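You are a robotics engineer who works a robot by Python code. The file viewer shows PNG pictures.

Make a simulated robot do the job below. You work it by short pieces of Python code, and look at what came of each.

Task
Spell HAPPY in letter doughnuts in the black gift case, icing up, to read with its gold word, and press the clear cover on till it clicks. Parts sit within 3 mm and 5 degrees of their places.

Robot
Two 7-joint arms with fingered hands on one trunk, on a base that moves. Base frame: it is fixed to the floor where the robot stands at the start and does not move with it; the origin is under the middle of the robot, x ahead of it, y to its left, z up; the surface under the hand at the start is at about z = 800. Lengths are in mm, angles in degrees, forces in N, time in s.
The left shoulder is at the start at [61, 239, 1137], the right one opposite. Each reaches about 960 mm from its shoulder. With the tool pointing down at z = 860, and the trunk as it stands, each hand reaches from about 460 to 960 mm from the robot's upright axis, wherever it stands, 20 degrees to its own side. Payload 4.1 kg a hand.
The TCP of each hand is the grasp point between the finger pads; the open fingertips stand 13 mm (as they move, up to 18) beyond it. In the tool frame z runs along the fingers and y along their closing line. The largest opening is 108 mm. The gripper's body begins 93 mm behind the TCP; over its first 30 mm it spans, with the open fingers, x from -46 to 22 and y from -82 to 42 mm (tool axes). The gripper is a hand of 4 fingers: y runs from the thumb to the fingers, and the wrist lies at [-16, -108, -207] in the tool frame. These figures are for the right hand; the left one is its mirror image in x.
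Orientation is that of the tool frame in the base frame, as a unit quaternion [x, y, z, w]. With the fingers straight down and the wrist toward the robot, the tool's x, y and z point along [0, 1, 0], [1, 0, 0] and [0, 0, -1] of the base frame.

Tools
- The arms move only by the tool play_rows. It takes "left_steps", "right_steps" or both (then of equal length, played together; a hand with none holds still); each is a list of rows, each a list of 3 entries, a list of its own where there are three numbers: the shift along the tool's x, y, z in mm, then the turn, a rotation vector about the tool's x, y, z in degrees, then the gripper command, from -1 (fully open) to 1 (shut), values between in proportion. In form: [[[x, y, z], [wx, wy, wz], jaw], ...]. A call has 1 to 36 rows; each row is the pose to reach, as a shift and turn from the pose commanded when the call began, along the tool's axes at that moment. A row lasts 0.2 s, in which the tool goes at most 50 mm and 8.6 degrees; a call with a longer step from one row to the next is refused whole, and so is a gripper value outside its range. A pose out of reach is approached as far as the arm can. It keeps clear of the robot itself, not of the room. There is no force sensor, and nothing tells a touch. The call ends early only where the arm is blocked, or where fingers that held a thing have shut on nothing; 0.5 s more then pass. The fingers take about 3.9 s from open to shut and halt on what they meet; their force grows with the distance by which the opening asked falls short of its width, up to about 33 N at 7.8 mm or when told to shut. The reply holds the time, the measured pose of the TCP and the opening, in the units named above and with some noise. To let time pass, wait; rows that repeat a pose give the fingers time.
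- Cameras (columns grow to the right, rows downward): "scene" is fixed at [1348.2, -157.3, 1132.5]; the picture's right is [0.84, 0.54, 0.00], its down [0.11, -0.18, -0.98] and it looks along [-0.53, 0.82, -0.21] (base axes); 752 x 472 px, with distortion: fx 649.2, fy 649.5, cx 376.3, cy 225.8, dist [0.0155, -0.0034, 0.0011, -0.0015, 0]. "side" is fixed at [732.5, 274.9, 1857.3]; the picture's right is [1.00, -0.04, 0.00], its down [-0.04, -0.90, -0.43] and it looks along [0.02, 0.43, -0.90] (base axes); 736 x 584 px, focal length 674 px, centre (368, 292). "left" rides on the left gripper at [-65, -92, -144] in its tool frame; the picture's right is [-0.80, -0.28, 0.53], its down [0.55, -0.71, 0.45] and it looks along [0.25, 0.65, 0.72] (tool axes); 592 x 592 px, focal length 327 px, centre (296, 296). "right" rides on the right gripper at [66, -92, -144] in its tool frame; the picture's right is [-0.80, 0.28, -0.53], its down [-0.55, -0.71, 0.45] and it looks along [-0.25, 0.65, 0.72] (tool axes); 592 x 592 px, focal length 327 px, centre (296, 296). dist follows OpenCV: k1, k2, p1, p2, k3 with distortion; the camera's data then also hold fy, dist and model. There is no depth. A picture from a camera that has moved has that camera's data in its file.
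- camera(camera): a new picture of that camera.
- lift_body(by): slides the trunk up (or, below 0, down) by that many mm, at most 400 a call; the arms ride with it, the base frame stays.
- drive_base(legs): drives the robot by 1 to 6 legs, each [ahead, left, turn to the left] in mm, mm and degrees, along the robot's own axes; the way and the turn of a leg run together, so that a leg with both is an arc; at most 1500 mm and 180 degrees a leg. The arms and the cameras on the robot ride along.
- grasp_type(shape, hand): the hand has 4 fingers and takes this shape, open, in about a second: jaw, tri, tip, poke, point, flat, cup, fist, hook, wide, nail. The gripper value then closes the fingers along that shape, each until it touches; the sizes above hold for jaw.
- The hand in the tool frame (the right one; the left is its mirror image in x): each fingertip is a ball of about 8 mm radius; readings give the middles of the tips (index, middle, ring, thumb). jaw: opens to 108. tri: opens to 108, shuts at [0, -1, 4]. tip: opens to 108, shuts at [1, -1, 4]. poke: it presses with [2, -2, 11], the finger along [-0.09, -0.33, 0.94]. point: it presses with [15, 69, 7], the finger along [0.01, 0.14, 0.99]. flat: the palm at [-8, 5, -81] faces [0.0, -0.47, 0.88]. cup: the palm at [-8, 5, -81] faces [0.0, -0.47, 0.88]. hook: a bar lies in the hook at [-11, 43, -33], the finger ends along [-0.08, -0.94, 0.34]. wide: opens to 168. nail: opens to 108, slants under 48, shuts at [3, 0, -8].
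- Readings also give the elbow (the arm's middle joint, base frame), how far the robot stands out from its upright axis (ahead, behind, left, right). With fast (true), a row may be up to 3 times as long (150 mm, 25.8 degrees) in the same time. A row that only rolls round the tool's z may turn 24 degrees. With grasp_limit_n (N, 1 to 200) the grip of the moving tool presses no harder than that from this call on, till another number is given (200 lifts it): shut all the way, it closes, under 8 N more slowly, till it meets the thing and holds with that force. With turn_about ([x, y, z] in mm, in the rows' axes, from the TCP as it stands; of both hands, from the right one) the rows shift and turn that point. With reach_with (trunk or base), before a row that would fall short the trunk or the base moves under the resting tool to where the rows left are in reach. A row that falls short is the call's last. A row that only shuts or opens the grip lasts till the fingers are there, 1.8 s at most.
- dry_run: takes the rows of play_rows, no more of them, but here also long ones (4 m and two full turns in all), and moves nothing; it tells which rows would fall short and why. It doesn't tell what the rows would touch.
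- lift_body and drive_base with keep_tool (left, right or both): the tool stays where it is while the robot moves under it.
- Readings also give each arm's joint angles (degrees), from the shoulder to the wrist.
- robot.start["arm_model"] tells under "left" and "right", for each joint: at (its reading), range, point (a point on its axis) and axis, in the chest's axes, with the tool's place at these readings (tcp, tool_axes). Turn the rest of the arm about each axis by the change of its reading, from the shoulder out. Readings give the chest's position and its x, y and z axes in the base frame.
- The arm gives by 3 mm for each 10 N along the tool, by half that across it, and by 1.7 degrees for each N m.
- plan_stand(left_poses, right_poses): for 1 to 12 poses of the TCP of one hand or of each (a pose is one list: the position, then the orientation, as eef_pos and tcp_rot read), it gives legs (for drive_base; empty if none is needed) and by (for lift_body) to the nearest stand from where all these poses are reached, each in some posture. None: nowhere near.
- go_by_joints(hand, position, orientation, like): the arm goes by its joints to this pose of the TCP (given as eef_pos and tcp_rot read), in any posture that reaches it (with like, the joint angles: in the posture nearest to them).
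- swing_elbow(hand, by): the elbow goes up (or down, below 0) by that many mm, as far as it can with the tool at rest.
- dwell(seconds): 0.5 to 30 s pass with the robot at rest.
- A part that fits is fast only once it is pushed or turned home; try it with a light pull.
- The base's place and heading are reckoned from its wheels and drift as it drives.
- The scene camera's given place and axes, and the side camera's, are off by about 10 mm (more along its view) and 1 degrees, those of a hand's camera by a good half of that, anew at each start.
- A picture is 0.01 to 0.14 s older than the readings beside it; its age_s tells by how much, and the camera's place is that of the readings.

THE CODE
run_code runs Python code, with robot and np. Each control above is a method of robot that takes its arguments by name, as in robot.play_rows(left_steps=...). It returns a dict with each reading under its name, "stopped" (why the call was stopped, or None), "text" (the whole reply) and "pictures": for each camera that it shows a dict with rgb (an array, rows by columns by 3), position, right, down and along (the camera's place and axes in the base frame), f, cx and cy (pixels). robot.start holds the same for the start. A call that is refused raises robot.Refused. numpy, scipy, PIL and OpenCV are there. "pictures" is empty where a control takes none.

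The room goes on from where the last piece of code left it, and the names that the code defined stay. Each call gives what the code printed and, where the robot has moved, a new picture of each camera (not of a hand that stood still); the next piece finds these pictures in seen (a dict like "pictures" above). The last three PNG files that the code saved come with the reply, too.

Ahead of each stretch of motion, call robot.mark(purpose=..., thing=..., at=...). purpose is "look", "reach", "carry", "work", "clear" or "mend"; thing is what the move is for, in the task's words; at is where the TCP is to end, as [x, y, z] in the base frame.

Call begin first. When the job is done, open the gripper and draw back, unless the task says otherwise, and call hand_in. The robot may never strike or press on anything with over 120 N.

Request:
begin()

```text
The code runs in /workdir/runs/start0.
t: 0.0
left_eef_pos: [388.0, 550.9, 1075.5]
left_tcp_rot: [0.707, 0.707, 0.0, -0.001]
left_grip_width: 107.5
left_shape: jaw
left_fingertips: [[-8.9, 61.3, 4.0], [9.8, 61.8, 3.4], [28.0, 62.1, -0.5], [7.3, -60.3, 2.4]]
left_joint angles: [-23.8, 76.3, 58.3, 131.1, 88.0, -90.5, 24.6]
left_elbow: [5.5, 616.7, 1077.8]
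right_eef_pos: [653.9, 116.4, 1118.3]
right_tcp_rot: [0.707, 0.707, -0.001, 0.0]
right_grip_width: 108.0
right_shape: jaw
right_fingertips: [[9.4, 61.1, 4.3], [-10.0, 62.4, 3.8], [-28.2, 62.2, -0.7], [-6.8, -61.4, 1.4]]
right_joint angles: [105.5, 25.2, -65.3, 71.4, -111.0, 89.9, -113.1]
right_elbow: [458.2, -219.3, 1278.2]
trunk travel left (down, up): [-641.0, 299.0]
robot x, y, heading: [-1.1, -1.2, 0.3]
stands out: [735.0, 289.0, 686.0, 308.0]
chest position: [4.1, 3.4, 1133.9]
chest axes: [[1.0, 0.0, -0.0031], [0.0, 1.0, -0.0025], [0.0031, 0.0025, 1.0]]
at 0 s; pictures: scene, right, left, side
```

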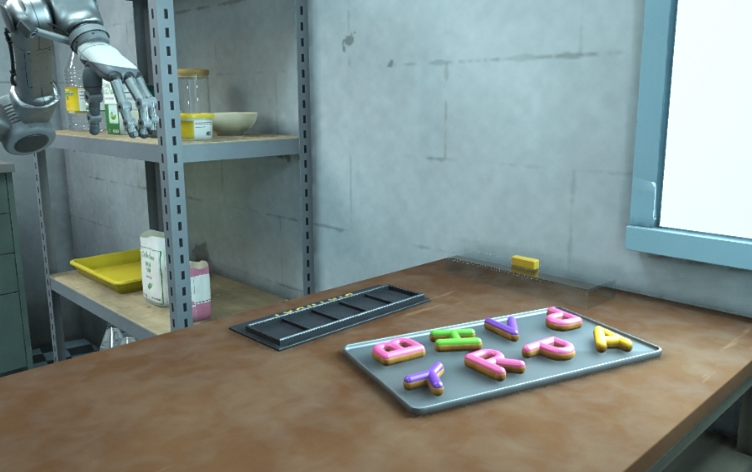

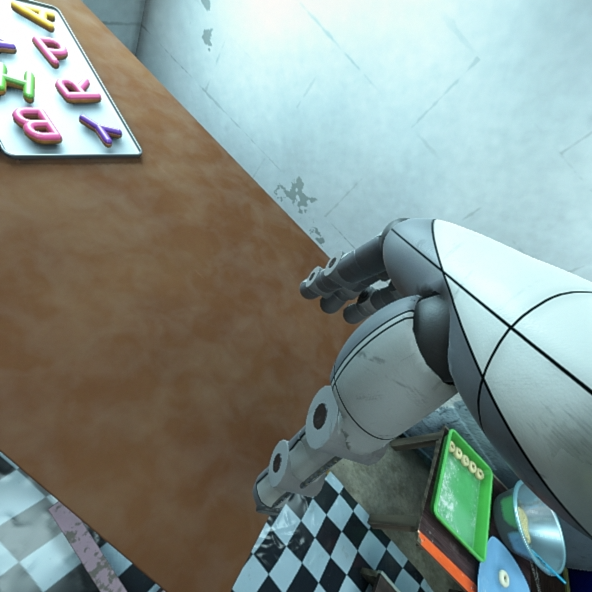

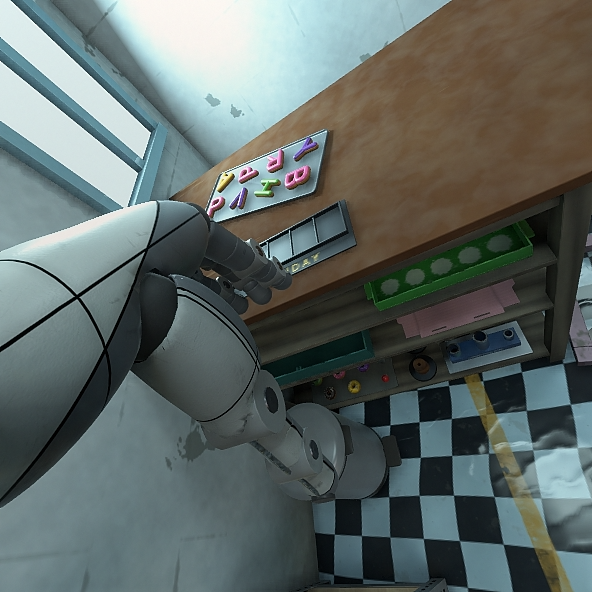

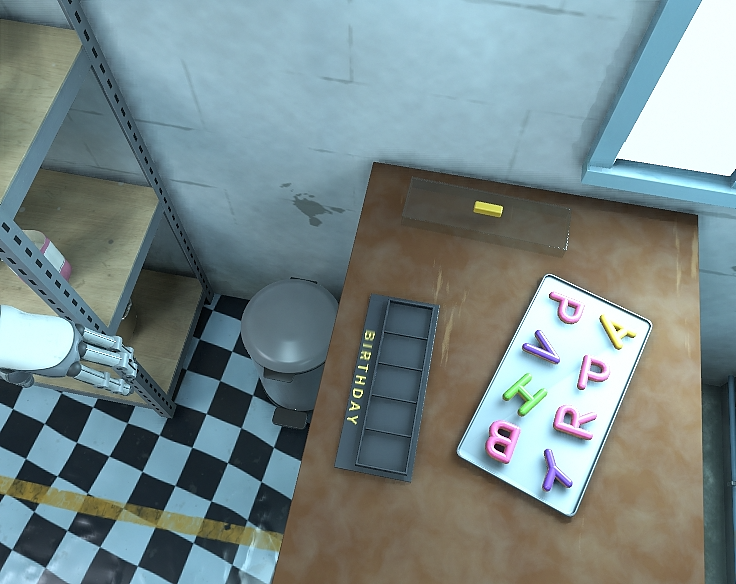

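```python
from PIL import Image
import cv2, os
S=robot.start
print(S.keys())
for k,p in S['pictures'].items():
    print(k,{a:(b if a!='rgb' else b.shape) for a,b in p.items()})
print(S['arm_model'])
def crop(p,box,s,name):
    im=Image.fromarray(p['rgb'] if isinstance(p,dict) else p).crop(box)
    im=im.resize((int(im.width*s),int(im.height*s)),Image.BICUBIC); im.save(name)
P0=S['pictures']
crop(P0['side'],(440,260,670,530),4,'a.png')
crop(P0['side'],(320,160,600,500),3.5,'b.png')
crop(P0['scene'],(220,230,680,430),3,'c.png')
```

```text
dict_keys(['stopped', 'text', 't', 'left_eef_pos', 'left_tcp_rot', 'left_grip_width', 'left_shape', 'left_fingertips', 'left_joint angles', 'left_elbow', 'right_eef_pos', 'right_tcp_rot', 'right_grip_width', 'right_shape', 'right_fingertips', 'right_joint angles', 'right_elbow', 'trunk travel left (down, up)', 'robot x, y, heading', 'stands out', 'chest position', 'chest axes', 'pictures', 'arm_model'])
scene {'position': array([1348.2, -157.3, 1132.5]), 'right': array([0.8424, 0.5388, 0.    ]), 'down': array([ 0.1129, -0.1766, -0.9778]), 'along': array([-0.5268,  0.8237, -0.2096]), 'f': 649.2, 'cx': 376.3, 'cy': 225.8, 'fy': 649.5, 'dist': array([ 0.0155, -0.0034,  0.0011, -0.0015,  0.    ]), 'model': 'radial', 'age_s': 0.054, 'rgb': (472, 752, 3)}
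right {'position': array([ 561.9,  182.2, 1262.1]), 'right': array([ 0.2826, -0.7973,  0.5333]), 'down': array([-0.707 , -0.5489, -0.4459]), 'along': array([ 0.6483, -0.2511, -0.7188]), 'f': 326.8, 'cx': 296.0, 'cy': 296.0, 'age_s': 0.044, 'rgb': (592, 592, 3)}
left {'position': array([ 298.5,  485.7, 1221.4]), 'right': array([-0.2844, -0.7971, -0.5327]), 'down': array([-0.7052,  0.5503, -0.447 ]), 'along': array([ 0.6494,  0.2486, -0.7186]), 'f': 326.8, 'cx': 296.0, 'cy': 296.0, 'age_s': 0.043, 'rgb': (592, 592, 3)}
side {'position': array([ 732.5,  274.9, 1857.3]), 'right': array([ 0.999 , -0.0449,  0.    ]), 'down': array([-0.0406, -0.9023, -0.4292]), 'along': array([ 0.0193,  0.4287, -0.9032]), 'f': 673.5, 'cx': 368.0, 'cy': 292.0, 'age_s': 0.053, 'rgb': (584, 736, 3)}
{'left': {'at': [-23.8, 76.33, 58.34, 131.11, 87.97, -90.46, 24.63], 'range': [[-66.0, 170.0], [-23.0, 147.0], [-147.0, 147.0], [2.0, 144.0], [-164.0, 164.0], [-115.0, 115.0], [-172.0, 172.0]], 'point': [[66.4, 162.9, 0.9], [57.7, 235.9, 2.8], [34.0, 346.1, -19.3], [3.0, 612.0, -53.2], [90.1, 596.4, 12.7], [272.9, 561.4, 154.1], [306.2, 561.6, 110.3]], 'axis': [[0.0009, -0.9546, -0.2979], [0.9162, 0.1202, -0.3823], [0.2064, -0.9592, 0.193], [0.5995, -0.032, -0.7997], [-0.7183, 0.4192, -0.5552], [-0.3316, -0.9079, -0.2565], [-0.6059, -0.0035, 0.7955]], 'slides': [False, False, False, False, False, False, False], 'tcp': [382.2, 546.1, -52.4], 'tool_axes': [[0.0, 1.0, 0.0043], [1.0, 0.0, 0.0051], [0.0051, 0.0043, -1.0]]}, 'right': {'at': [105.51, 25.21, -65.33, 71.43, -111.04, 89.89, -113.1], 'range': [[-66.0, 170.0], [-23.0, 147.0], [-147.0, 147.0], [2.0, 144.0], [-164.0, 164.0], [-115.0, 115.0], [-172.0, 172.0]], 'point': [[66.4, -168.4, 0.1], [87.3, -234.0, 26.3], [196.8, -240.4, 60.5], [452.6, -224.2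, 144.9], [514.1, -138.7, 177.6], [536.7, 93.3, 195.2], [570.0, 93.5, 151.5]], 'axis': [[-0.0009, -0.9561, 0.2932], [0.2703, -0.2825, -0.9204], [0.9532, -0.0558, 0.2971], [-0.3022, -0.1431, 0.9425], [0.3131, 0.9189, 0.2399], [-0.7319, 0.3944, -0.5557], [0.6059, 0.0034, -0.7956]], 'slides': [False, False, False, False, False, False, False], 'tcp': [645.9, 110.4, -11.1], 'tool_axes': [[-0.0003, 1.0, 0.004], [1.0, 0.0003, 0.0051], [0.0051, 0.004, -1.0]]}}
at 0 s; pictures: a.png, b.png, c.png
```

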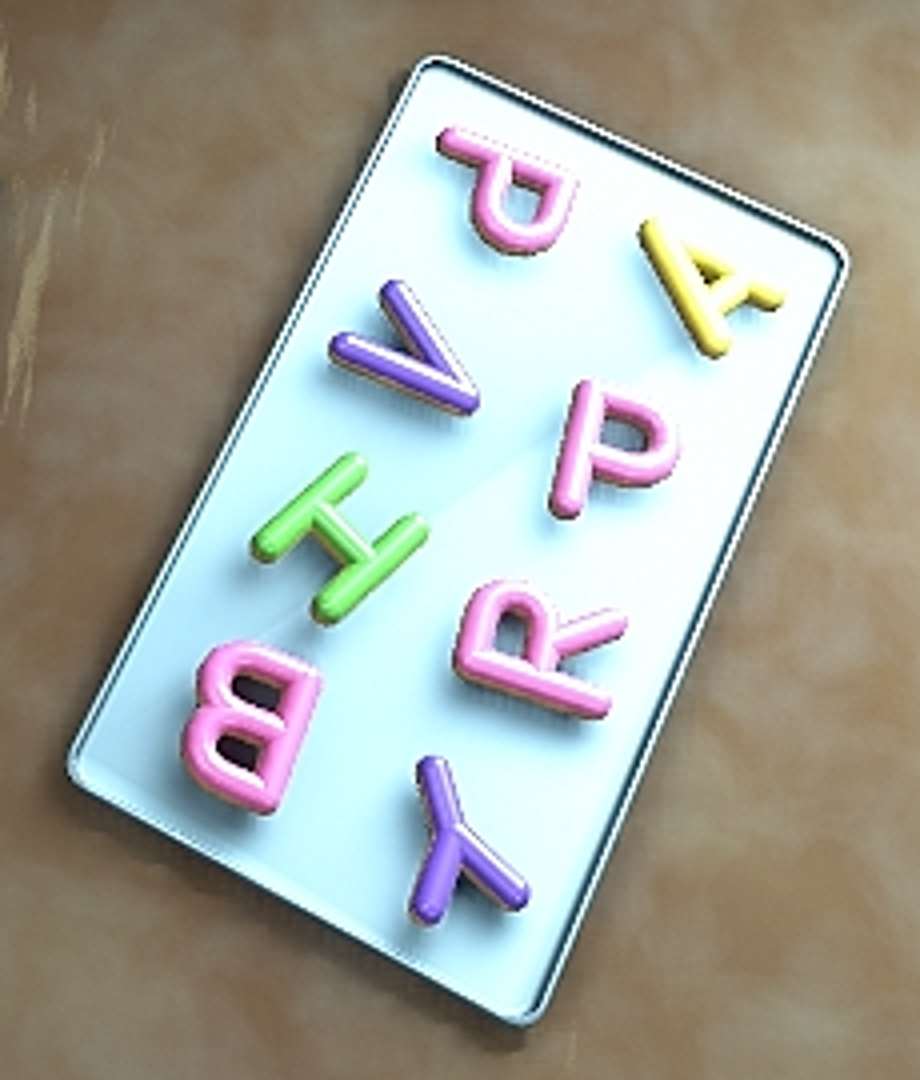

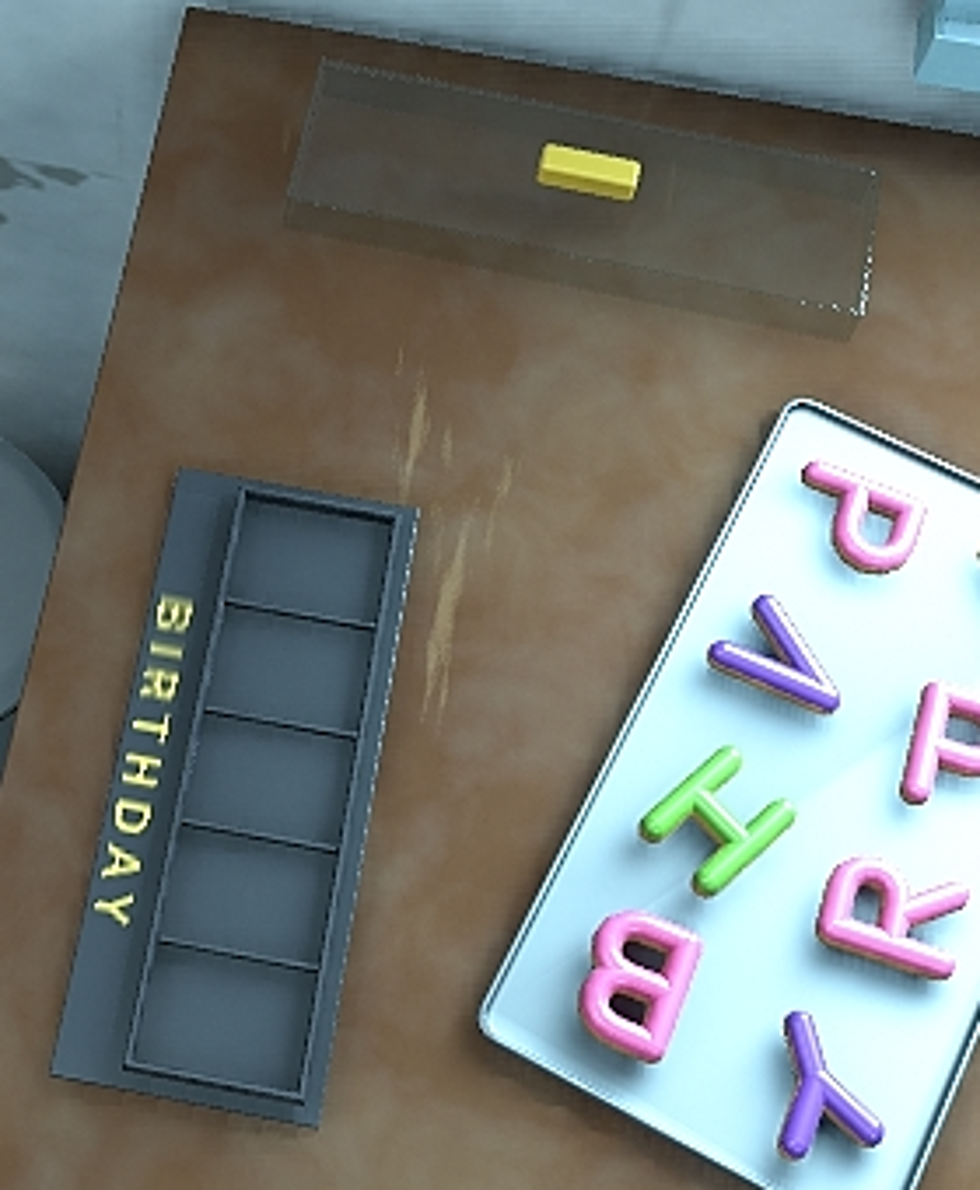

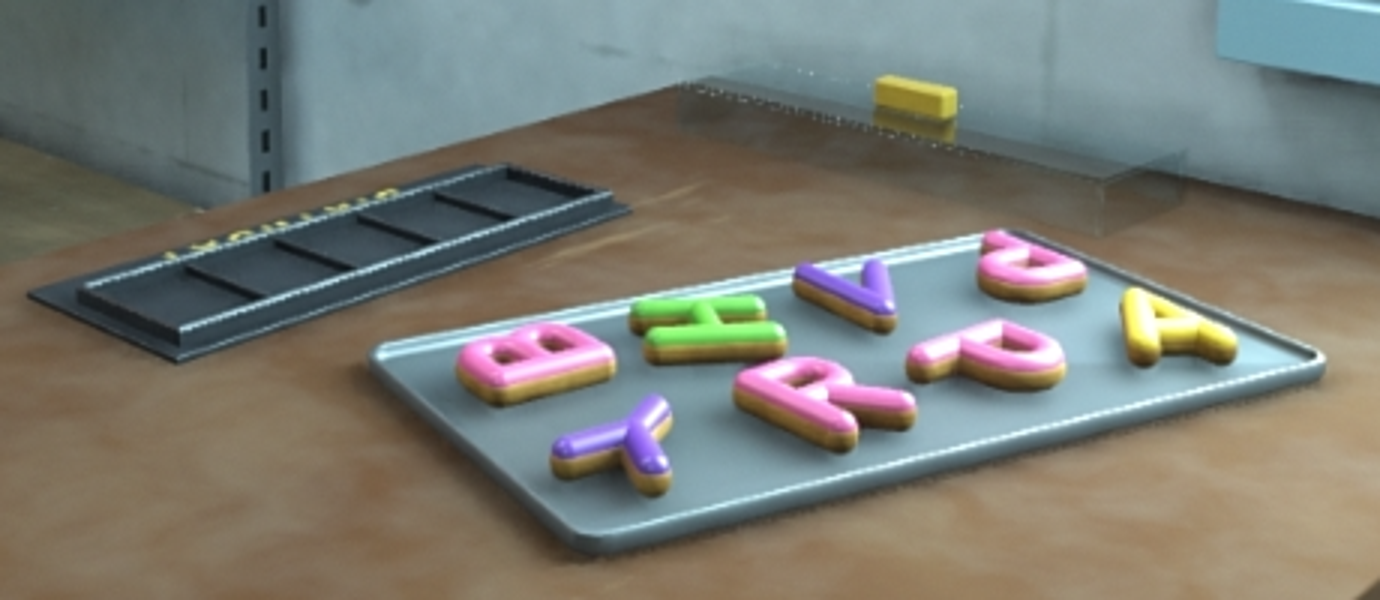

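```python
from scipy.spatial.transform import Rotation as Rot
from scipy.optimize import least_squares
np.set_printoptions(precision=2,suppress=True,linewidth=160)
def camR(p):
    R=np.array([p['right'],p['down'],p['along']],float).T
    u,s,vt=np.linalg.svd(R); return u@vt
def ray(p,uv):
    K=np.array([[p['f'],0,p['cx']],[0,p.get('fy',p['f']),p['cy']],[0,0,1]])
    d=p.get('dist',np.zeros(5))
    n=cv2.undistortPoints(np.array(uv,float).reshape(-1,1,2),K,np.array(d,float)).reshape(-1,2)
    v=np.c_[n,np.ones(len(n))]@camR(p).T
    return v/np.linalg.norm(v,axis=1)[:,None]
def bp(p,uv,z):
    v=ray(p,uv); o=np.array(p['position'],float)
    return (o+v*((z-o[2])/v[:,2])[:,None]).squeeze()
def proj(p,X):
    X=np.atleast_2d(np.array(X,float)); c=(X-p['position'])@camR(p)
    x=c[:,0]/c[:,2]; y=c[:,1]/c[:,2]
    if 'dist' in p:
        k1,k2,p1,p2,k3=p['dist']; r=x*x+y*y; f=1+k1*r+k2*r*r+k3*r**3
        x,y=x*f+2*p1*x*y+p2*(r+2*x*x), y*f+p1*(r+2*y*y)+2*p2*x*y
    return np.c_[x*p['f']+p['cx'],y*p.get('fy',p['f'])+p['cy']]
def tri(obs):
    A=np.zeros((3,3));b=np.zeros(3)
    for p,uv in obs:
        v=ray(p,uv)[0];M=np.eye(3)-np.outer(v,v);A+=M;b+=M@p['position']
    X=np.linalg.solve(A,b)
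    return X,[ (proj(p,X)[0]-uv).round(1) for p,uv in obs]
def cu(xy,box,s): return np.array(xy,float)/s+np.array(box[:2])
sd,sc=P0['side'],P0['scene']
A_=lambda x,y:cu((x,y),(440,260),4); B_=lambda x,y:cu((x,y),(320,160),3.5); C_=lambda x,y:cu((x,y),(220,230),3)
for n,a,b in [('case1',B_(52,1076),C_(28,295)),('case2',B_(318,1126),C_(178,360)),('case3',B_(418,508),C_(632,209)),('table',B_(188,8),C_(680,84)),('knob',B_(590,162),C_(916,82)),('cov',B_(863,313),C_(1103,178)),('cov2',B_(877,172),C_(1187,149)),('Y',A_(452,832),C_(643,428)),('H',A_(342,532),C_(707,312)),('Aapex',A_(652,228),C_(1133,292))]:
    print(n,tri([(sd,a),(sc,b)]), bp(sd,a,800))
for n,uv in [('edge',(275,583)),('edge',(374,162)),('far',(698,214)),('far',(704,583)),('bin',(290,325)),('shelf',(170,415)),('shelf',(208,298))]:
    print(n,bp(sd,uv,800),bp(sd,uv,0))
crop(P0['left'],(190,110,380,300),5,'a.png')
crop(P0['right'],(0,0,170,170),5,'b.png')
```

```text
case1 (array([689.11, 480.01, 789.55]), [array([-0.5,  0.7]), array([ 0.9, -0.2])]) [690.37 478.99 800.  ]
case2 (array([806.4 , 453.1 , 792.08]), [array([-0.2,  0.3]), array([ 0.4, -0.1])]) [806.24 452.18 800.  ]
case3 (array([876.59, 749.  , 790.99]), [array([-0.8,  0.7]), array([ 1. , -0.4])]) [876.83 746.22 800.  ]
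table (array([ 767.7 , 1051.77,  783.11]), [array([-5.6,  5. ]), array([ 6.3, -2.6])]) [ 778.34 1050.76  800.  ]
knob (array([974.82, 916.04, 839.59]), [array([-0.8,  0.6]), array([ 0.9, -0.4])]) [985.79 942.14 800.  ]
cov (array([1105.  ,  831.36,  825.43]), [array([-0.1,  0. ]), array([ 0.1, -0. ])]) [1114.33  845.16  800.  ]
cov2 (array([1127.62,  914.91,  823.28]), [array([ 0.1, -0.1]), array([-0.2,  0.1])]) [1136.25  929.15  800.  ]
Y (array([1027.23,  463.14,  809.69]), [array([ 1.5, -1.3]), array([-2.6,  0.8])]) [1027.28  462.96  800.  ]
H (array([999.73, 580.92, 812.48]), [array([ 0.4, -0.3]), array([-0.6,  0.2])]) [1002.2   584.06  800.  ]
Aapex (array([1150.7 ,  707.44,  811.97]), [array([ 0.8, -0.5]), array([-1.1,  0.5])]) [1153.91  711.52  800.  ]
edge [600.23 318.68 800.  ] [500.15 351.81   0.  ]
edge [ 778.92 1051.4   800.  ] [ 814.04 1638.94    0.  ]
far [1368.56  908.19  800.  ] [1849.84 1387.36    0.  ]
far [1218.23  290.89  800.  ] [1585.76  302.99    0.  ]
bin [619.94 720.74 800.  ] [ 534.77 1058.08    0.  ]
shelf [428.95 573.44 800.  ] [199.28 799.32   0.  ]
shelf [477.92 777.73 800.  ] [ 285.29 1158.2    -0.  ]
at 0 s; pictures: a.png, b.png
```

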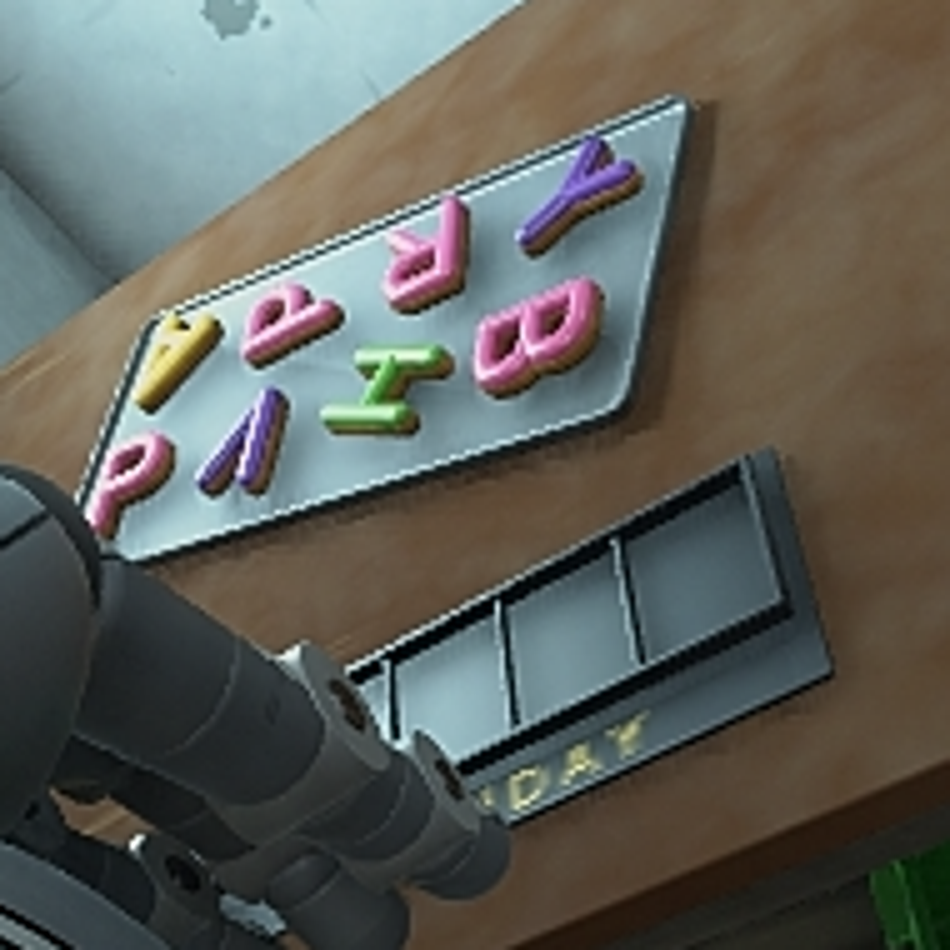

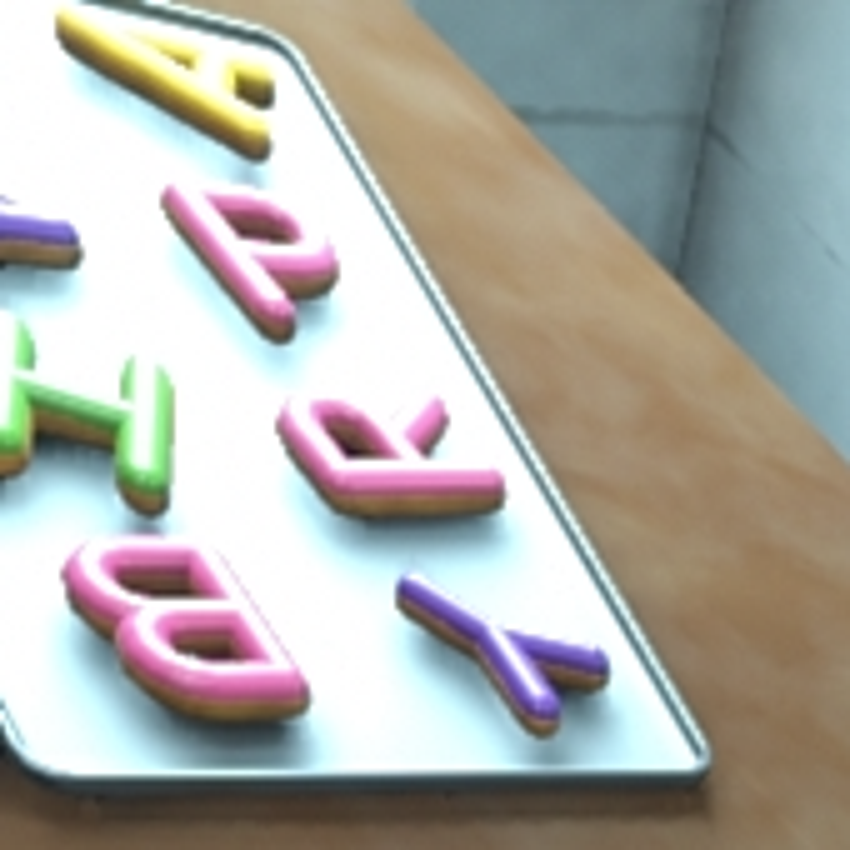

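```python
def snap(name,n=6):
    ps=[robot.camera(camera=name)['pictures'][name] for _ in range(n)]
    p=dict(ps[-1]); p['rgb']=np.mean([q['rgb'].astype(float) for q in ps],0).round().astype(np.uint8)
    for k in ('position','right','down','along'): p[k]=np.mean([q[k] for q in ps],0)
    p['possd']=np.std([q['position'] for q in ps],0)
    return p
r=robot.camera(camera='left'); print(r['text'])
V0={k:snap(k,8) for k in ('side','scene','left','right')}
print({k:v['possd'] for k,v in V0.items()})
TH=np.radians(-13.5); U=np.array([np.cos(TH),np.sin(TH),0]); Vv=np.array([-np.sin(TH),np.cos(TH),0])
def uv2b(u,v,z): return u*U+v*Vv+np.array([0,0,z])
def ortho(p,u0,u1,v0,v1,z,s,name=None,grid=20,Ux=None,org=np.zeros(3)):
    # picture up = +u, picture left = +v
    Ux=U if Ux is None else Ux; Vx=np.array([-Ux[1],Ux[0],0])
    us=u1-np.arange(int((u1-u0)*s))/s; vs=v1-np.arange(int((v1-v0)*s))/s
    vv,uu=np.meshgrid(vs,us)
    X=org+uu[...,None]*Ux+vv[...,None]*Vx+np.array([0,0,z])
    q=proj(p,X.reshape(-1,3)).reshape(*uu.shape,2).astype(np.float32)-0.5
    im=cv2.remap(p['rgb'],q[...,0],q[...,1],cv2.INTER_CUBIC)
    if grid:
        ov=im.copy()
        for u in np.arange(np.ceil(u0/grid)*grid,u1,grid):
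            y=int(round((u1-u)*s)); cv2.line(ov,(0,y),(im.shape[1],y),(255,0,0),1)
        for v in np.arange(np.ceil(v0/grid)*grid,v1,grid):
            x=int(round((v1-v)*s)); cv2.line(ov,(x,0),(x,im.shape[0]),(255,0,0),1)
        im=cv2.addWeighted(im,0.7,ov,0.3,0)
        for u in np.arange(np.ceil(u0/grid)*grid,u1,grid): cv2.putText(im,str(int(u)),(0,int((u1-u)*s)),0,0.4,(255,255,0),1)
        for v in np.arange(np.ceil(v0/grid)*grid,v1,grid): cv2.putText(im,str(int(v)),(int((v1-v)*s),10),0,0.4,(255,255,0),1)
    if name: Image.fromarray(im).save(name)
    return im
ortho(V0['side'],780,1040,630,1010,808,3.5,'a.png')
ortho(V0['side'],530,700,610,960,798,4,'b.png')
crop(V0['scene'],(220,270,440,360),6,'c.png')
```

```text
taken
{'side': array([0., 0., 0.]), 'scene': array([0., 0., 0.]), 'left': array([0., 0., 0.]), 'right': array([0., 0., 0.])}
at 0 s; pictures: a.png, b.png, c.png
```

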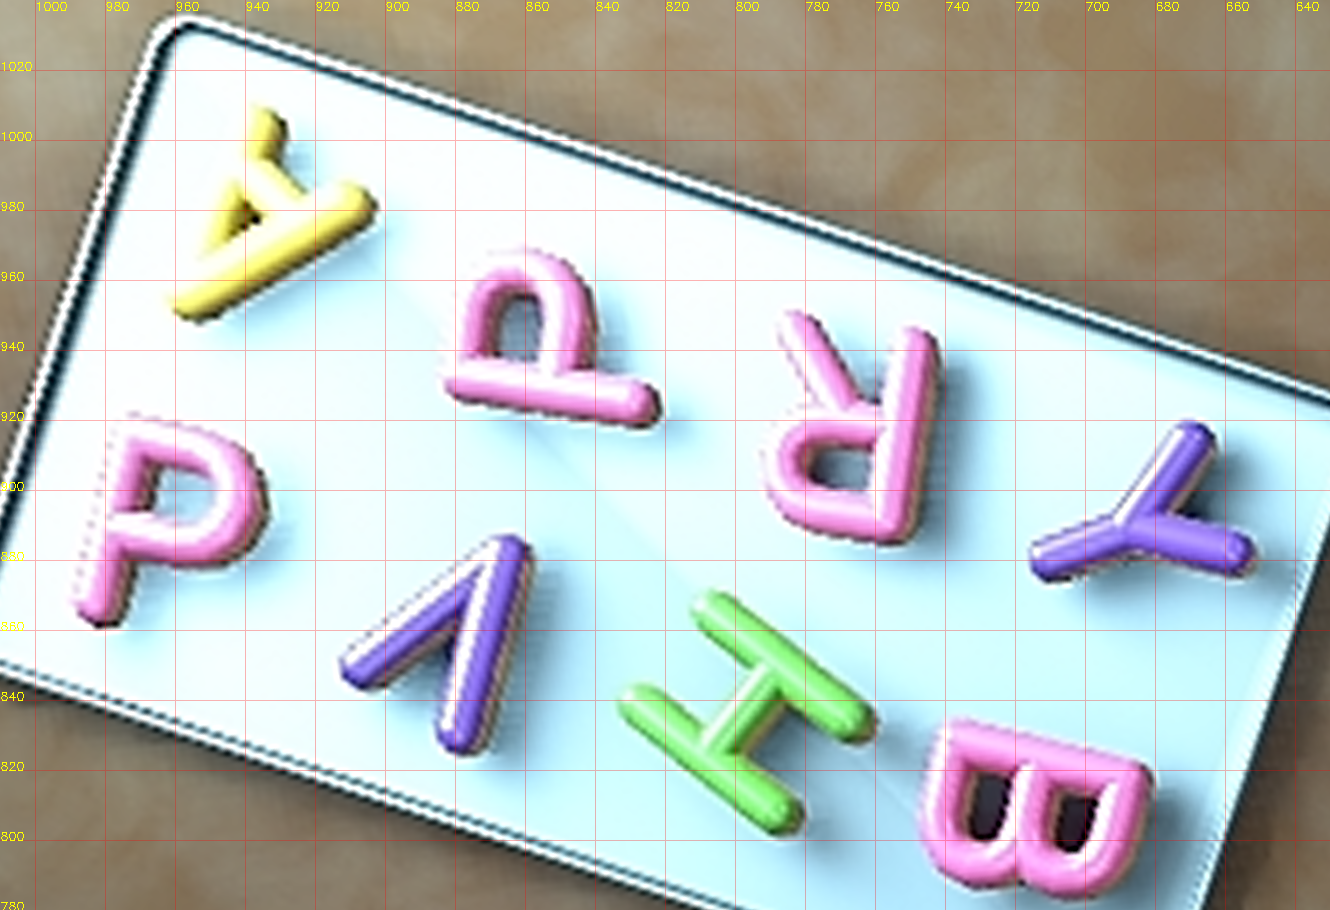

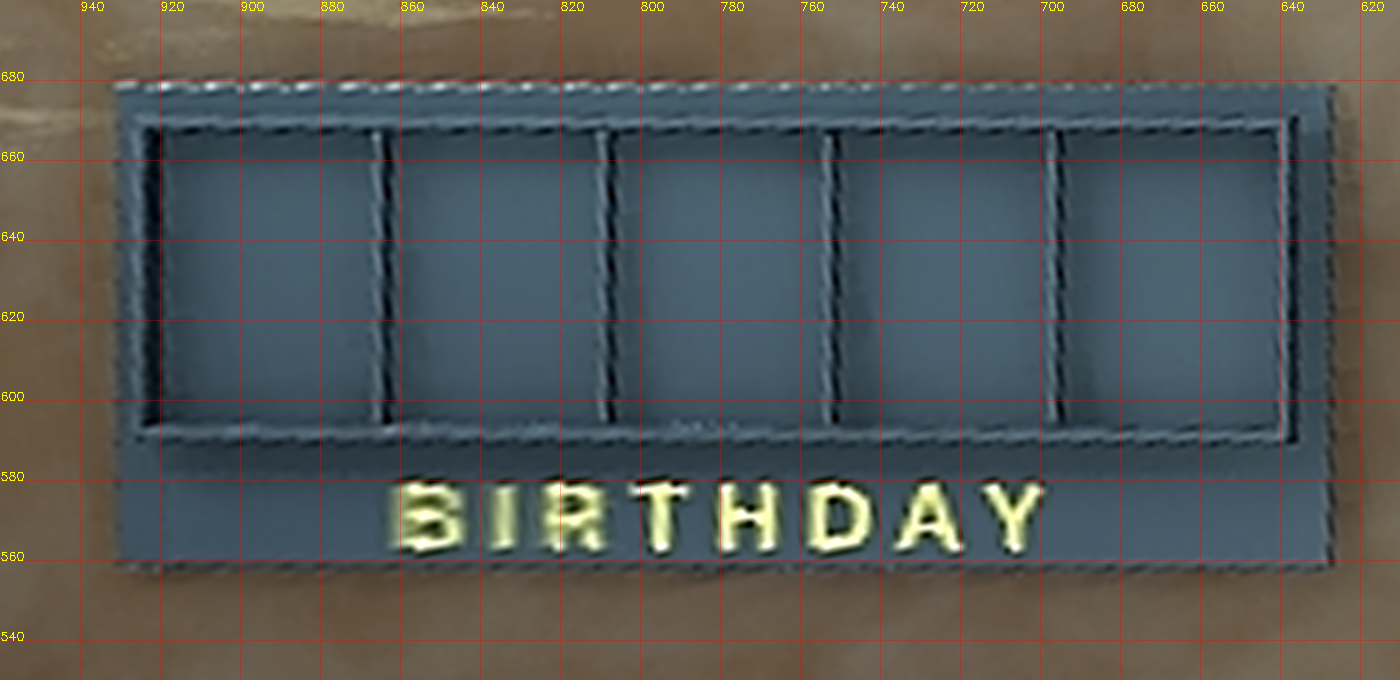

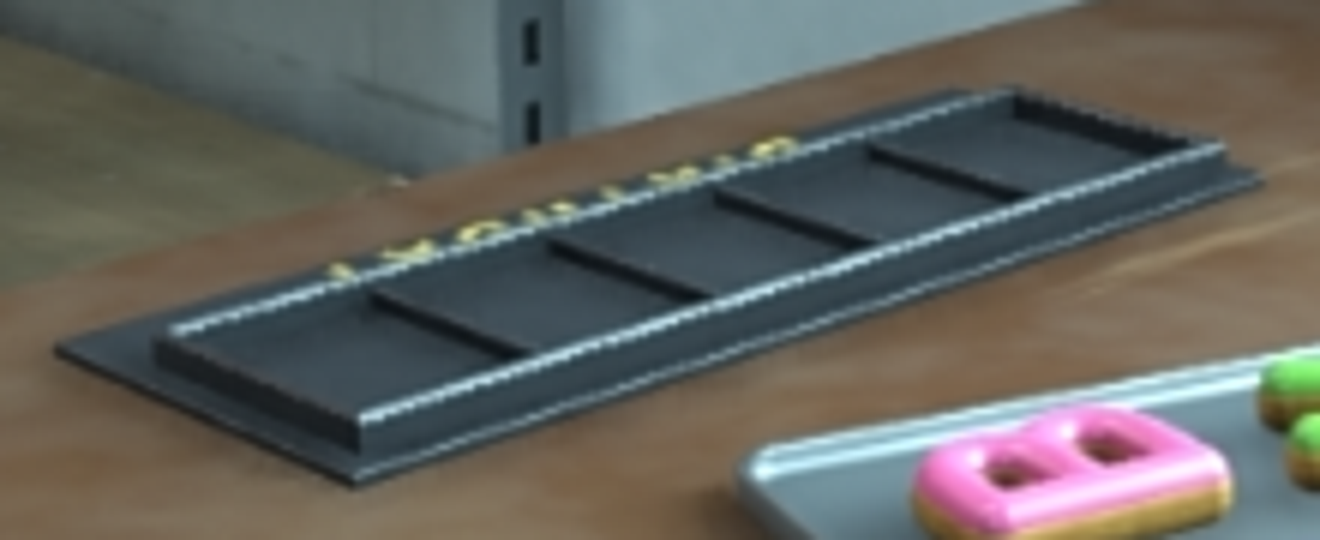

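```python
AM=S['arm_model']
def fk(q,side='left',full=False):
    m=AM[side]; R=np.eye(3); t=np.zeros(3); pts=[]
    for i in range(7):
        p=np.array(m['point'][i]); a=np.array(m['axis'][i]); a=a/np.linalg.norm(a)
        pts.append(R@p+t)
        Ri=Rot.from_rotvec(a*np.radians(q[i]-m['at'][i])).as_matrix()
        t=R@(p-Ri@p)+t; R=R@Ri
    T=R@np.array(m['tcp'])+t; RT=R@np.array(m['tool_axes']).T
    return (T,RT,np.array(pts)) if full else (T,RT)
R0=np.array([[0,1,0],[1,0,0],[0,0,-1.]]).T
def Rz(a): return Rot.from_euler('z',a,degrees=True).as_matrix()
def Rd(yaw): return Rz(yaw)@R0
def rows_from(p0,Rc,poses,jaw=-1):
    return [[list(map(float,Rc.T@(np.array(p)-p0))),list(map(float,Rot.from_matrix(Rc.T@R).as_rotvec(degrees=True))),jaw] for p,R in poses]
seq=[('H',837,797,51),('c1',630,892,0),('A',972,940,48.5),('c2',638,836,-90),('P1',900,957,-12.6),('c3',641,780,0),('P2',945,860,82.5),('c4',641,724,0),('Y',888,692,24),('c5',626,668,90),('cov',732,1118,90),('cc',630,780,0)]
def test_stand(u,v,h,lift,seq=seq,z=815):
    poses=[]
    for n,a,b,y in seq:
        p=Rz(-h)@np.array([a-u,b-v,z-lift]); poses.append((p,Rd(y-h)))
    r=robot.dry_run(left_steps=rows_from(np.array(S['left_eef_pos']),Rot.from_quat(S['left_tcp_rot']).as_matrix(),poses))
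    return r
for st in [(170,480,-30,0),(130,500,-20,0),(130,500,-20,120),(100,500,-15,0),(170,500,0,0)]:
    r=test_stand(*st); print(st,r['text'])
print(r.keys())
r=robot.plan_stand(left_poses=[list(uv2b(a,b,815))+list(Rot.from_matrix(Rd(y-13.5)).as_quat()) for n,a,b,y in seq]); print(r['text'])
```

```text
(170, 480, -30, 0) left hand would fall short: row 6, 7, 8, 9, 10, 11, 12 (row 6: joint 1, 4 at its end (1 is at the shoulder); short by 39.0 mm and 1.0 degrees; another posture of the arm reaches the last pose; with reach_with the robot looks for a place from which the rows are in reach)
left fingertips at the last pose, as now bent (base frame): [[306.0, 512.0, 813.0], [297.0, 529.0, 813.0], [288.0, 544.0, 817.0], [192.0, 465.0, 815.0]]
(130, 500, -20, 0) left hand would fall short: row 8, 10, 11, 12 (row 8: joint 4 at its end (1 is at the shoulder); short by 40.0 mm and 10.0 degrees; another posture of the arm reaches the last pose; with reach_with the robot looks for a place from which the rows are in reach)
left fingertips at the last pose, as now bent (base frame): [[435.0, 446.0, 814.0], [429.0, 464.0, 814.0], [423.0, 481.0, 817.0], [314.0, 419.0, 815.0]]
(130, 500, -20, 120) left hand would fall short: row 10, 11 (row 10: the arm would meet the robot's body; short by 27.0 mm and 7.0 degrees; another posture of the arm reaches the last pose; with reach_with the robot looks for a place from which the rows are in reach)
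left fingertips at the last pose, as now bent (base frame): [[435.0, 446.0, 694.0], [429.0, 464.0, 694.0], [423.0, 481.0, 697.0], [315.0, 419.0, 695.0]]
(100, 500, -15, 0) left hand would fall short: row 10, 11 (row 10: joint 6, 7 at its end (1 is at the shoulder); short by 49.0 mm and 12.0 degrees; another posture of the arm reaches the last pose; with reach_with the robot looks for a place from which the rows are in reach)
left fingertips at the last pose, as now bent (base frame): [[501.0, 414.0, 814.0], [497.0, 433.0, 814.0], [492.0, 450.0, 818.0], [379.0, 398.0, 816.0]]
(170, 500, 0, 0) left hand would fall short: row 10, 11 (row 10: joint 6, 7 at its end (1 is at the shoulder); short by 62.0 mm and 15.0 degrees; another posture of the arm reaches the last pose; with reach_with the robot looks for a place from which the rows are in reach)
left fingertips at the last pose, as now bent (base frame): [[521.0, 270.0, 814.0], [522.0, 289.0, 814.0], [522.0, 307.0, 818.0], [399.0, 286.0, 816.0]]
dict_keys(['stopped', 'text', 'left hand would fall short', 'left fingertips at the last pose, as now bent (base frame)', 'pictures'])
legs: [[300.0, 375.0, 0.0], [0.0, 0.0, -30.0]]
by: -100.0
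at 0 s; pictures: scene, side
```

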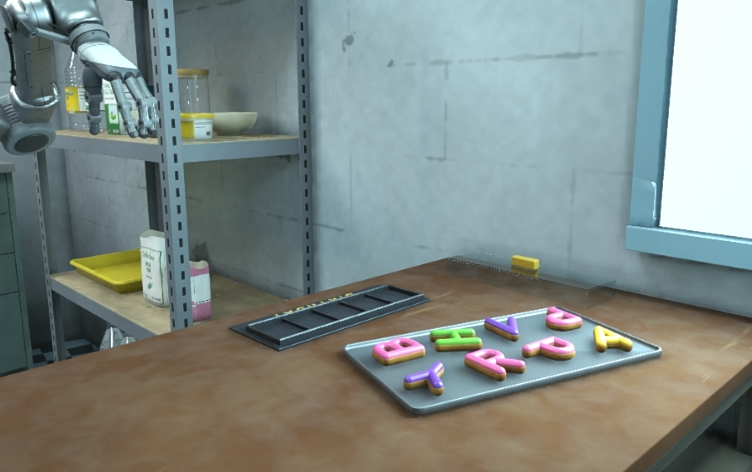

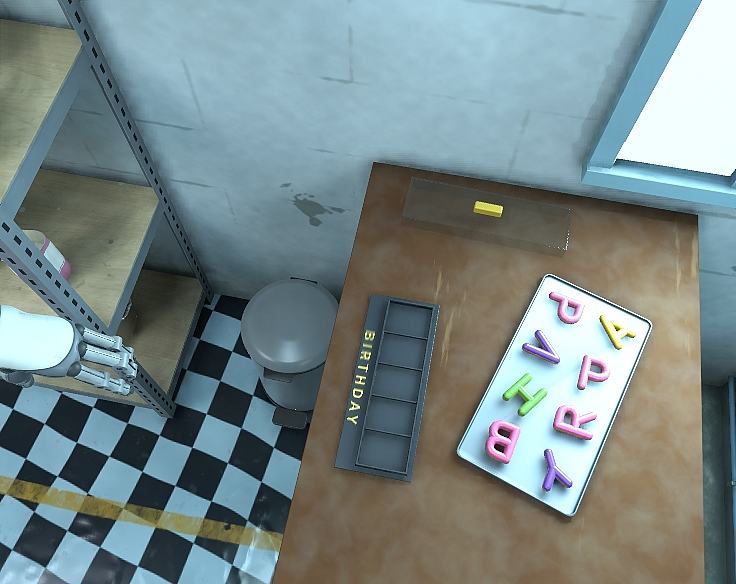

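```python
import time,itertools
t0=time.time(); res={}
for st in itertools.product((130,170),(330,400,470),(-25,-12,0),(0,100,180)):
    r=test_stand(*st); res[st]=r['text'].split('\n')[0]
    print(st,res[st][26:130])
    if time.time()-t0>200: break
print(time.time()-t0)
```

```text
(130, 330, -25, 0) 
(130, 330, -25, 100) 
(130, 330, -25, 180) : row 3, 5 (row 3: the arm is stretched; short by 22.0 mm and 3.0 degrees; another posture of the arm re
(130, 330, -12, 0) 
(130, 330, -12, 100) : row 3, 5 (row 3: the arm is stretched; short by 11.0 mm and 2.0 degrees; another posture of the arm re
(130, 330, -12, 180) : row 3, 4, 5, 7 (row 3: the arm is stretched; short by 44.0 mm and 6.0 degrees; another posture of the 
(130, 330, 0, 0) : row 3, 5 (row 3: the arm is stretched; short by 18.0 mm and 2.0 degrees; another posture of the arm re
(130, 330, 0, 100) : row 3, 4, 5, 7 (row 3: the arm is stretched; short by 43.0 mm and 6.0 degrees; another posture of the 
Traceback (most recent call last):
  File "code5", line 4, in <module>
    r=test_stand(*st); res[st]=r['text'].split('\n')[0]
  File "code4", line 21, in test_stand
    r=robot.dry_run(left_steps=rows_from(np.array(S['left_eef_pos']),Rot.from_quat(S['left_tcp_rot']).as_matrix(),poses))
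Refused: row 12 goes too far
at 0 s; pictures: scene, side
```

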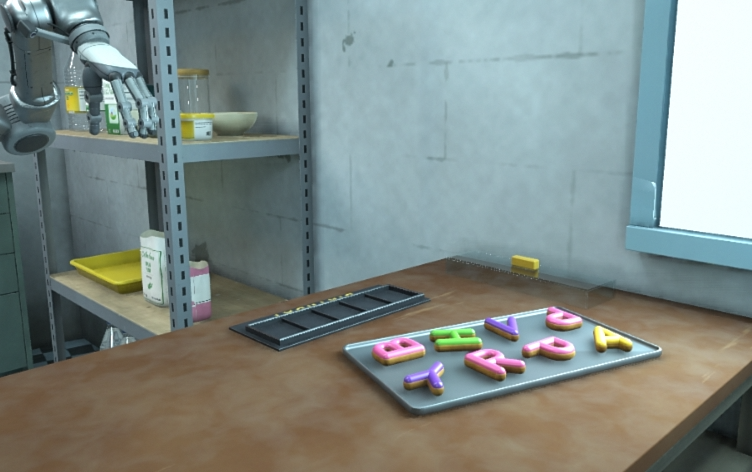

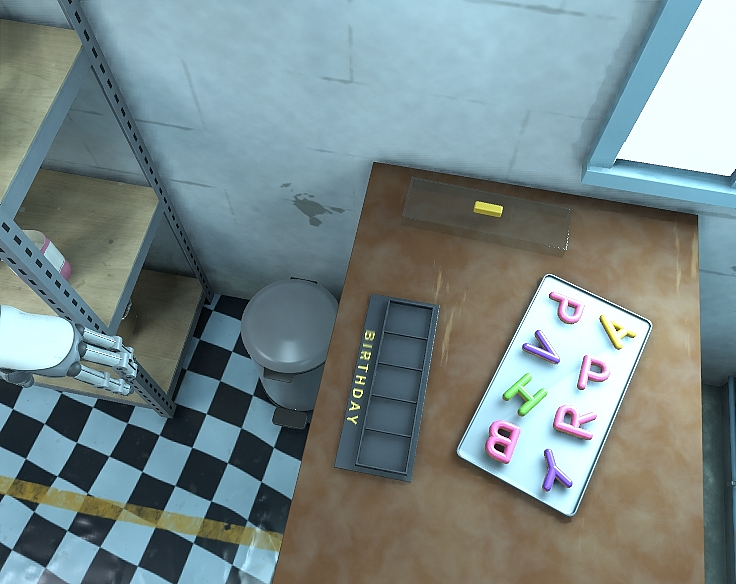

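```python
t0=time.time()
for st in itertools.product((100,130,160),(310,350,390,430),(-25,-15),(0,60)):
    try:
        r=test_stand(*st,seq=seq[:11]); res[st]=r['text'].split('\n')[0]
        print(st,res[st][26:110])
    except robot.Refused as e: print(st,e)
print(time.time()-t0)
```

```text
(100, 310, -25, 0) : row 3, 5 (row 3: the arm is stretched; short by 5.0 mm and 1.0 degrees; another po
(100, 310, -25, 60) : row 3, 5 (row 3: the arm is stretched; short by 17.0 mm and 2.0 degrees; another p
(100, 310, -15, 0) : row 3, 5 (row 3: the arm is stretched; short by 17.0 mm and 2.0 degrees; another p
(100, 310, -15, 60) : row 3, 4, 5, 7 (row 3: the arm is stretched; short by 29.0 mm and 4.0 degrees; ano
(100, 350, -25, 0) 
(100, 350, -25, 60) 
(100, 350, -15, 0) 
(100, 350, -15, 60) : row 3 (row 3: the arm is stretched; short by 9.0 mm and 1.0 degrees; another postu
(100, 390, -25, 0) : row 10 (row 10: joint 6, 7 at its end (1 is at the shoulder); short by 12.0 mm and
(100, 390, -25, 60) 
(100, 390, -15, 0) : row 10 (row 10: joint 6, 7 at its end (1 is at the shoulder); short by 13.0 mm and
(100, 390, -15, 60) 
(100, 430, -25, 0) : row 10, 11 (row 10: joint 6, 7 at its end (1 is at the shoulder); short by 30.0 mm
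(100, 430, -25, 60) : row 10 (row 10: joint 6, 7 at its end (1 is at the shoulder); short by 23.0 mm and
(100, 430, -15, 0) : row 10, 11 (row 10: joint 6, 7 at its end (1 is at the shoulder); short by 29.0 mm
(100, 430, -15, 60) : row 10 (row 10: joint 6, 7 at its end (1 is at the shoulder); short by 22.0 mm and
(130, 310, -25, 0) 
(130, 310, -25, 60) 
(130, 310, -15, 0) 
(130, 310, -15, 60) : row 5 (row 5: the arm is stretched; short by 9.0 mm and 2.0 degrees; another postu
(130, 350, -25, 0) : row 10 (row 10: joint 4, 6 at its end (1 is at the shoulder); short by 12.0 mm and
(130, 350, -25, 60) 
(130, 350, -15, 0) : row 10 (row 10: joint 6, 7 at its end (1 is at the shoulder); short by 5.0 mm and 
(130, 350, -15, 60) 
(130, 390, -25, 0) : row 10 (row 10: joint 4, 6, 7 at its end (1 is at the shoulder); short by 27.0 mm 
(130, 390, -25, 60) : row 10 (row 10: joint 6, 7 at its end (1 is at the shoulder); short by 17.0 mm and
(130, 390, -15, 0) : row 10 (row 10: joint 6, 7 at its end (1 is at the shoulder); short by 24.0 mm and
(130, 390, -15, 60) : row 10 (row 10: joint 6, 7 at its end (1 is at the shoulder); short by 18.0 mm and
(130, 430, -25, 0) : row 10, 11 (row 10: joint 4, 6, 7 at its end (1 is at the shoulder); short by 42.0
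(130, 430, -25, 60) : row 10, 11 (row 10: joint 6, 7 at its end (1 is at the shoulder); short by 34.0 mm
(130, 430, -15, 0) : row 10, 11 (row 10: joint 6, 7 at its end (1 is at the shoulder); short by 40.0 mm
(130, 430, -15, 60) : row 10, 11 (row 10: joint 6, 7 at its end (1 is at the shoulder); short by 35.0 mm
(160, 310, -25, 0) : row 10 (row 10: joint 4, 6 at its end (1 is at the shoulder); short by 32.0 mm and
(160, 310, -25, 60) 
(160, 310, -15, 0) : row 10 (row 10: joint 4, 6 at its end (1 is at the shoulder); short by 11.0 mm and
(160, 310, -15, 60) 
(160, 350, -25, 0) : row 10, 11 (row 10: joint 4, 6 at its end (1 is at the shoulder); short by 53.0 mm
(160, 350, -25, 60) 
(160, 350, -15, 0) : row 10 (row 10: joint 4, 6 at its end (1 is at the shoulder); short by 24.0 mm and
(160, 350, -15, 60) 
(160, 390, -25, 0) : row 8, 10, 11 (row 8: joint 1, 4 at its end (1 is at the shoulder); short by 4.0 m
(160, 390, -25, 60) : row 10 (row 10: joint 4, 6, 7 at its end (1 is at the shoulder); short by 27.0 mm 
(160, 390, -15, 0) : row 10, 11 (row 10: joint 4, 6, 7 at its end (1 is at the shoulder); short by 35.0
(160, 390, -15, 60) : row 10 (row 10: joint 6, 7 at its end (1 is at the shoulder); short by 29.0 mm and
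(160, 430, -25, 0) : row 8, 10, 11 (row 8: joint 1, 4 at its end (1 is at the shoulder); short by 22.0 
(160, 430, -25, 60) : row 10, 11 (row 10: joint 6, 7 at its end (1 is at the shoulder); short by 46.0 mm
(160, 430, -15, 0) : row 8, 10, 11 (row 8: joint 4 at its end (1 is at the shoulder); short by 32.0 mm 
(160, 430, -15, 60) : row 10, 11 (row 10: joint 6, 7 at its end (1 is at the shoulder); short by 44.0 mm
121.59524893760681
at 0 s; pictures: scene, side
```

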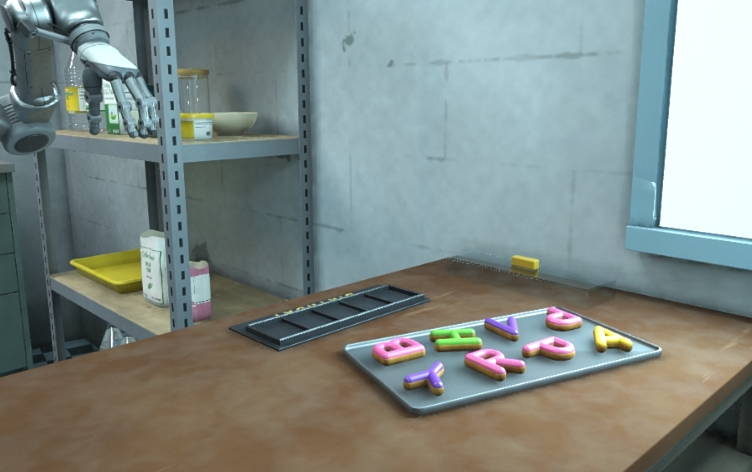

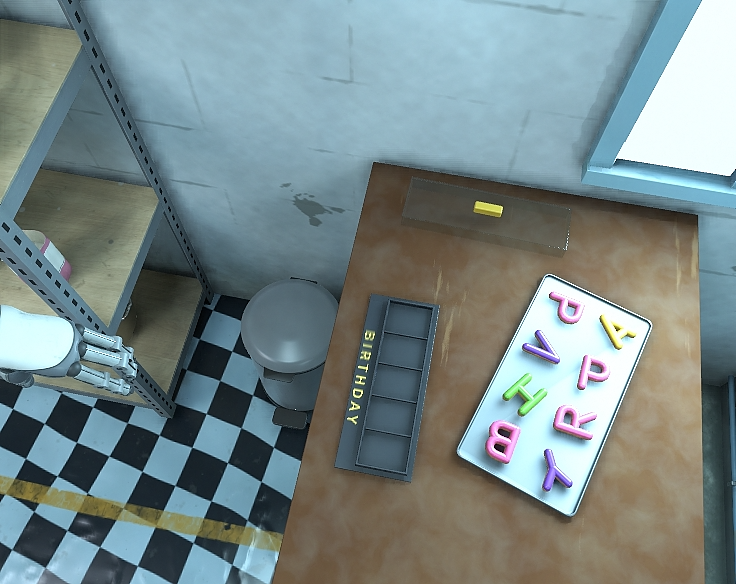

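```python
goal=uv2b(120,340,0)[:2]; hg=-24-13.5
x0,y0,h0=S['robot x, y, heading']
turn=hg-h0; w=np.array([40.,50.])
a=np.radians(turn); Vm=np.array([[np.sin(a),-(1-np.cos(a))],[1-np.cos(a),np.sin(a)]])/a
p1=np.array([x0,y0])+Rz(h0)[:2,:2]@Vm@w
l2=Rz(-hg)[:2,:2]@(goal-p1)
legs=[[w[0],w[1],turn],[float(l2[0]),float(l2[1]),0]]
endtcp=np.r_[goal,0]+Rz(turn)@np.array(S['left_eef_pos'])
print(legs,endtcp)
robot.mark(purpose='reach',thing='letter doughnut H',at=[float(x) for x in endtcp])
r=robot.drive_base(legs=legs); print(r['text']); last=r
```

```text
[[np.float64(40.0), np.float64(50.0), -37.8], [-49.77991578455107, 301.8614758261566, 0]] [ 840.29  500.08 1075.5 ]
t: 4.4
left_eef_pos: [839.0, 499.2, 1076.5]
left_tcp_rot: [0.898, 0.441, -0.002, 0.0]
left_grip_width: 107.5
left_shape: jaw
left_fingertips: [[-8.9, 61.3, 4.0], [9.8, 61.8, 3.4], [28.0, 62.1, -0.5], [7.3, -60.3, 2.4]]
left_joint angles: [-23.8, 76.3, 58.3, 131.0, 88.0, -90.5, 24.6]
left_elbow: [575.9, 783.9, 1078.8]
right_eef_pos: [781.4, -7.2, 1117.5]
right_tcp_rot: [0.898, 0.441, -0.002, 0.0]
right_grip_width: 108.0
right_shape: jaw
right_fingertips: [[9.4, 61.1, 4.3], [-10.0, 62.4, 3.8], [-28.2, 62.2, -0.7], [-6.8, -61.4, 1.4]]
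right_joint angles: [105.6, 25.1, -65.3, 71.3, -111.0, 90.0, -113.2]
right_elbow: [419.5, -154.4, 1278.3]
trunk travel left (down, up): [-641.0, 299.0]
robot x, y, heading: [188.7, 301.6, -37.6]
stands out: [734.0, 289.0, 687.0, 307.0]
chest position: [197.8, 300.1, 1134.8]
chest axes: [[0.7908, -0.6121, -0.0029], [0.6121, 0.7908, -0.0033], [0.0043, 0.0008, 1.0]]
at 4 s; pictures: scene, right, left, side
```

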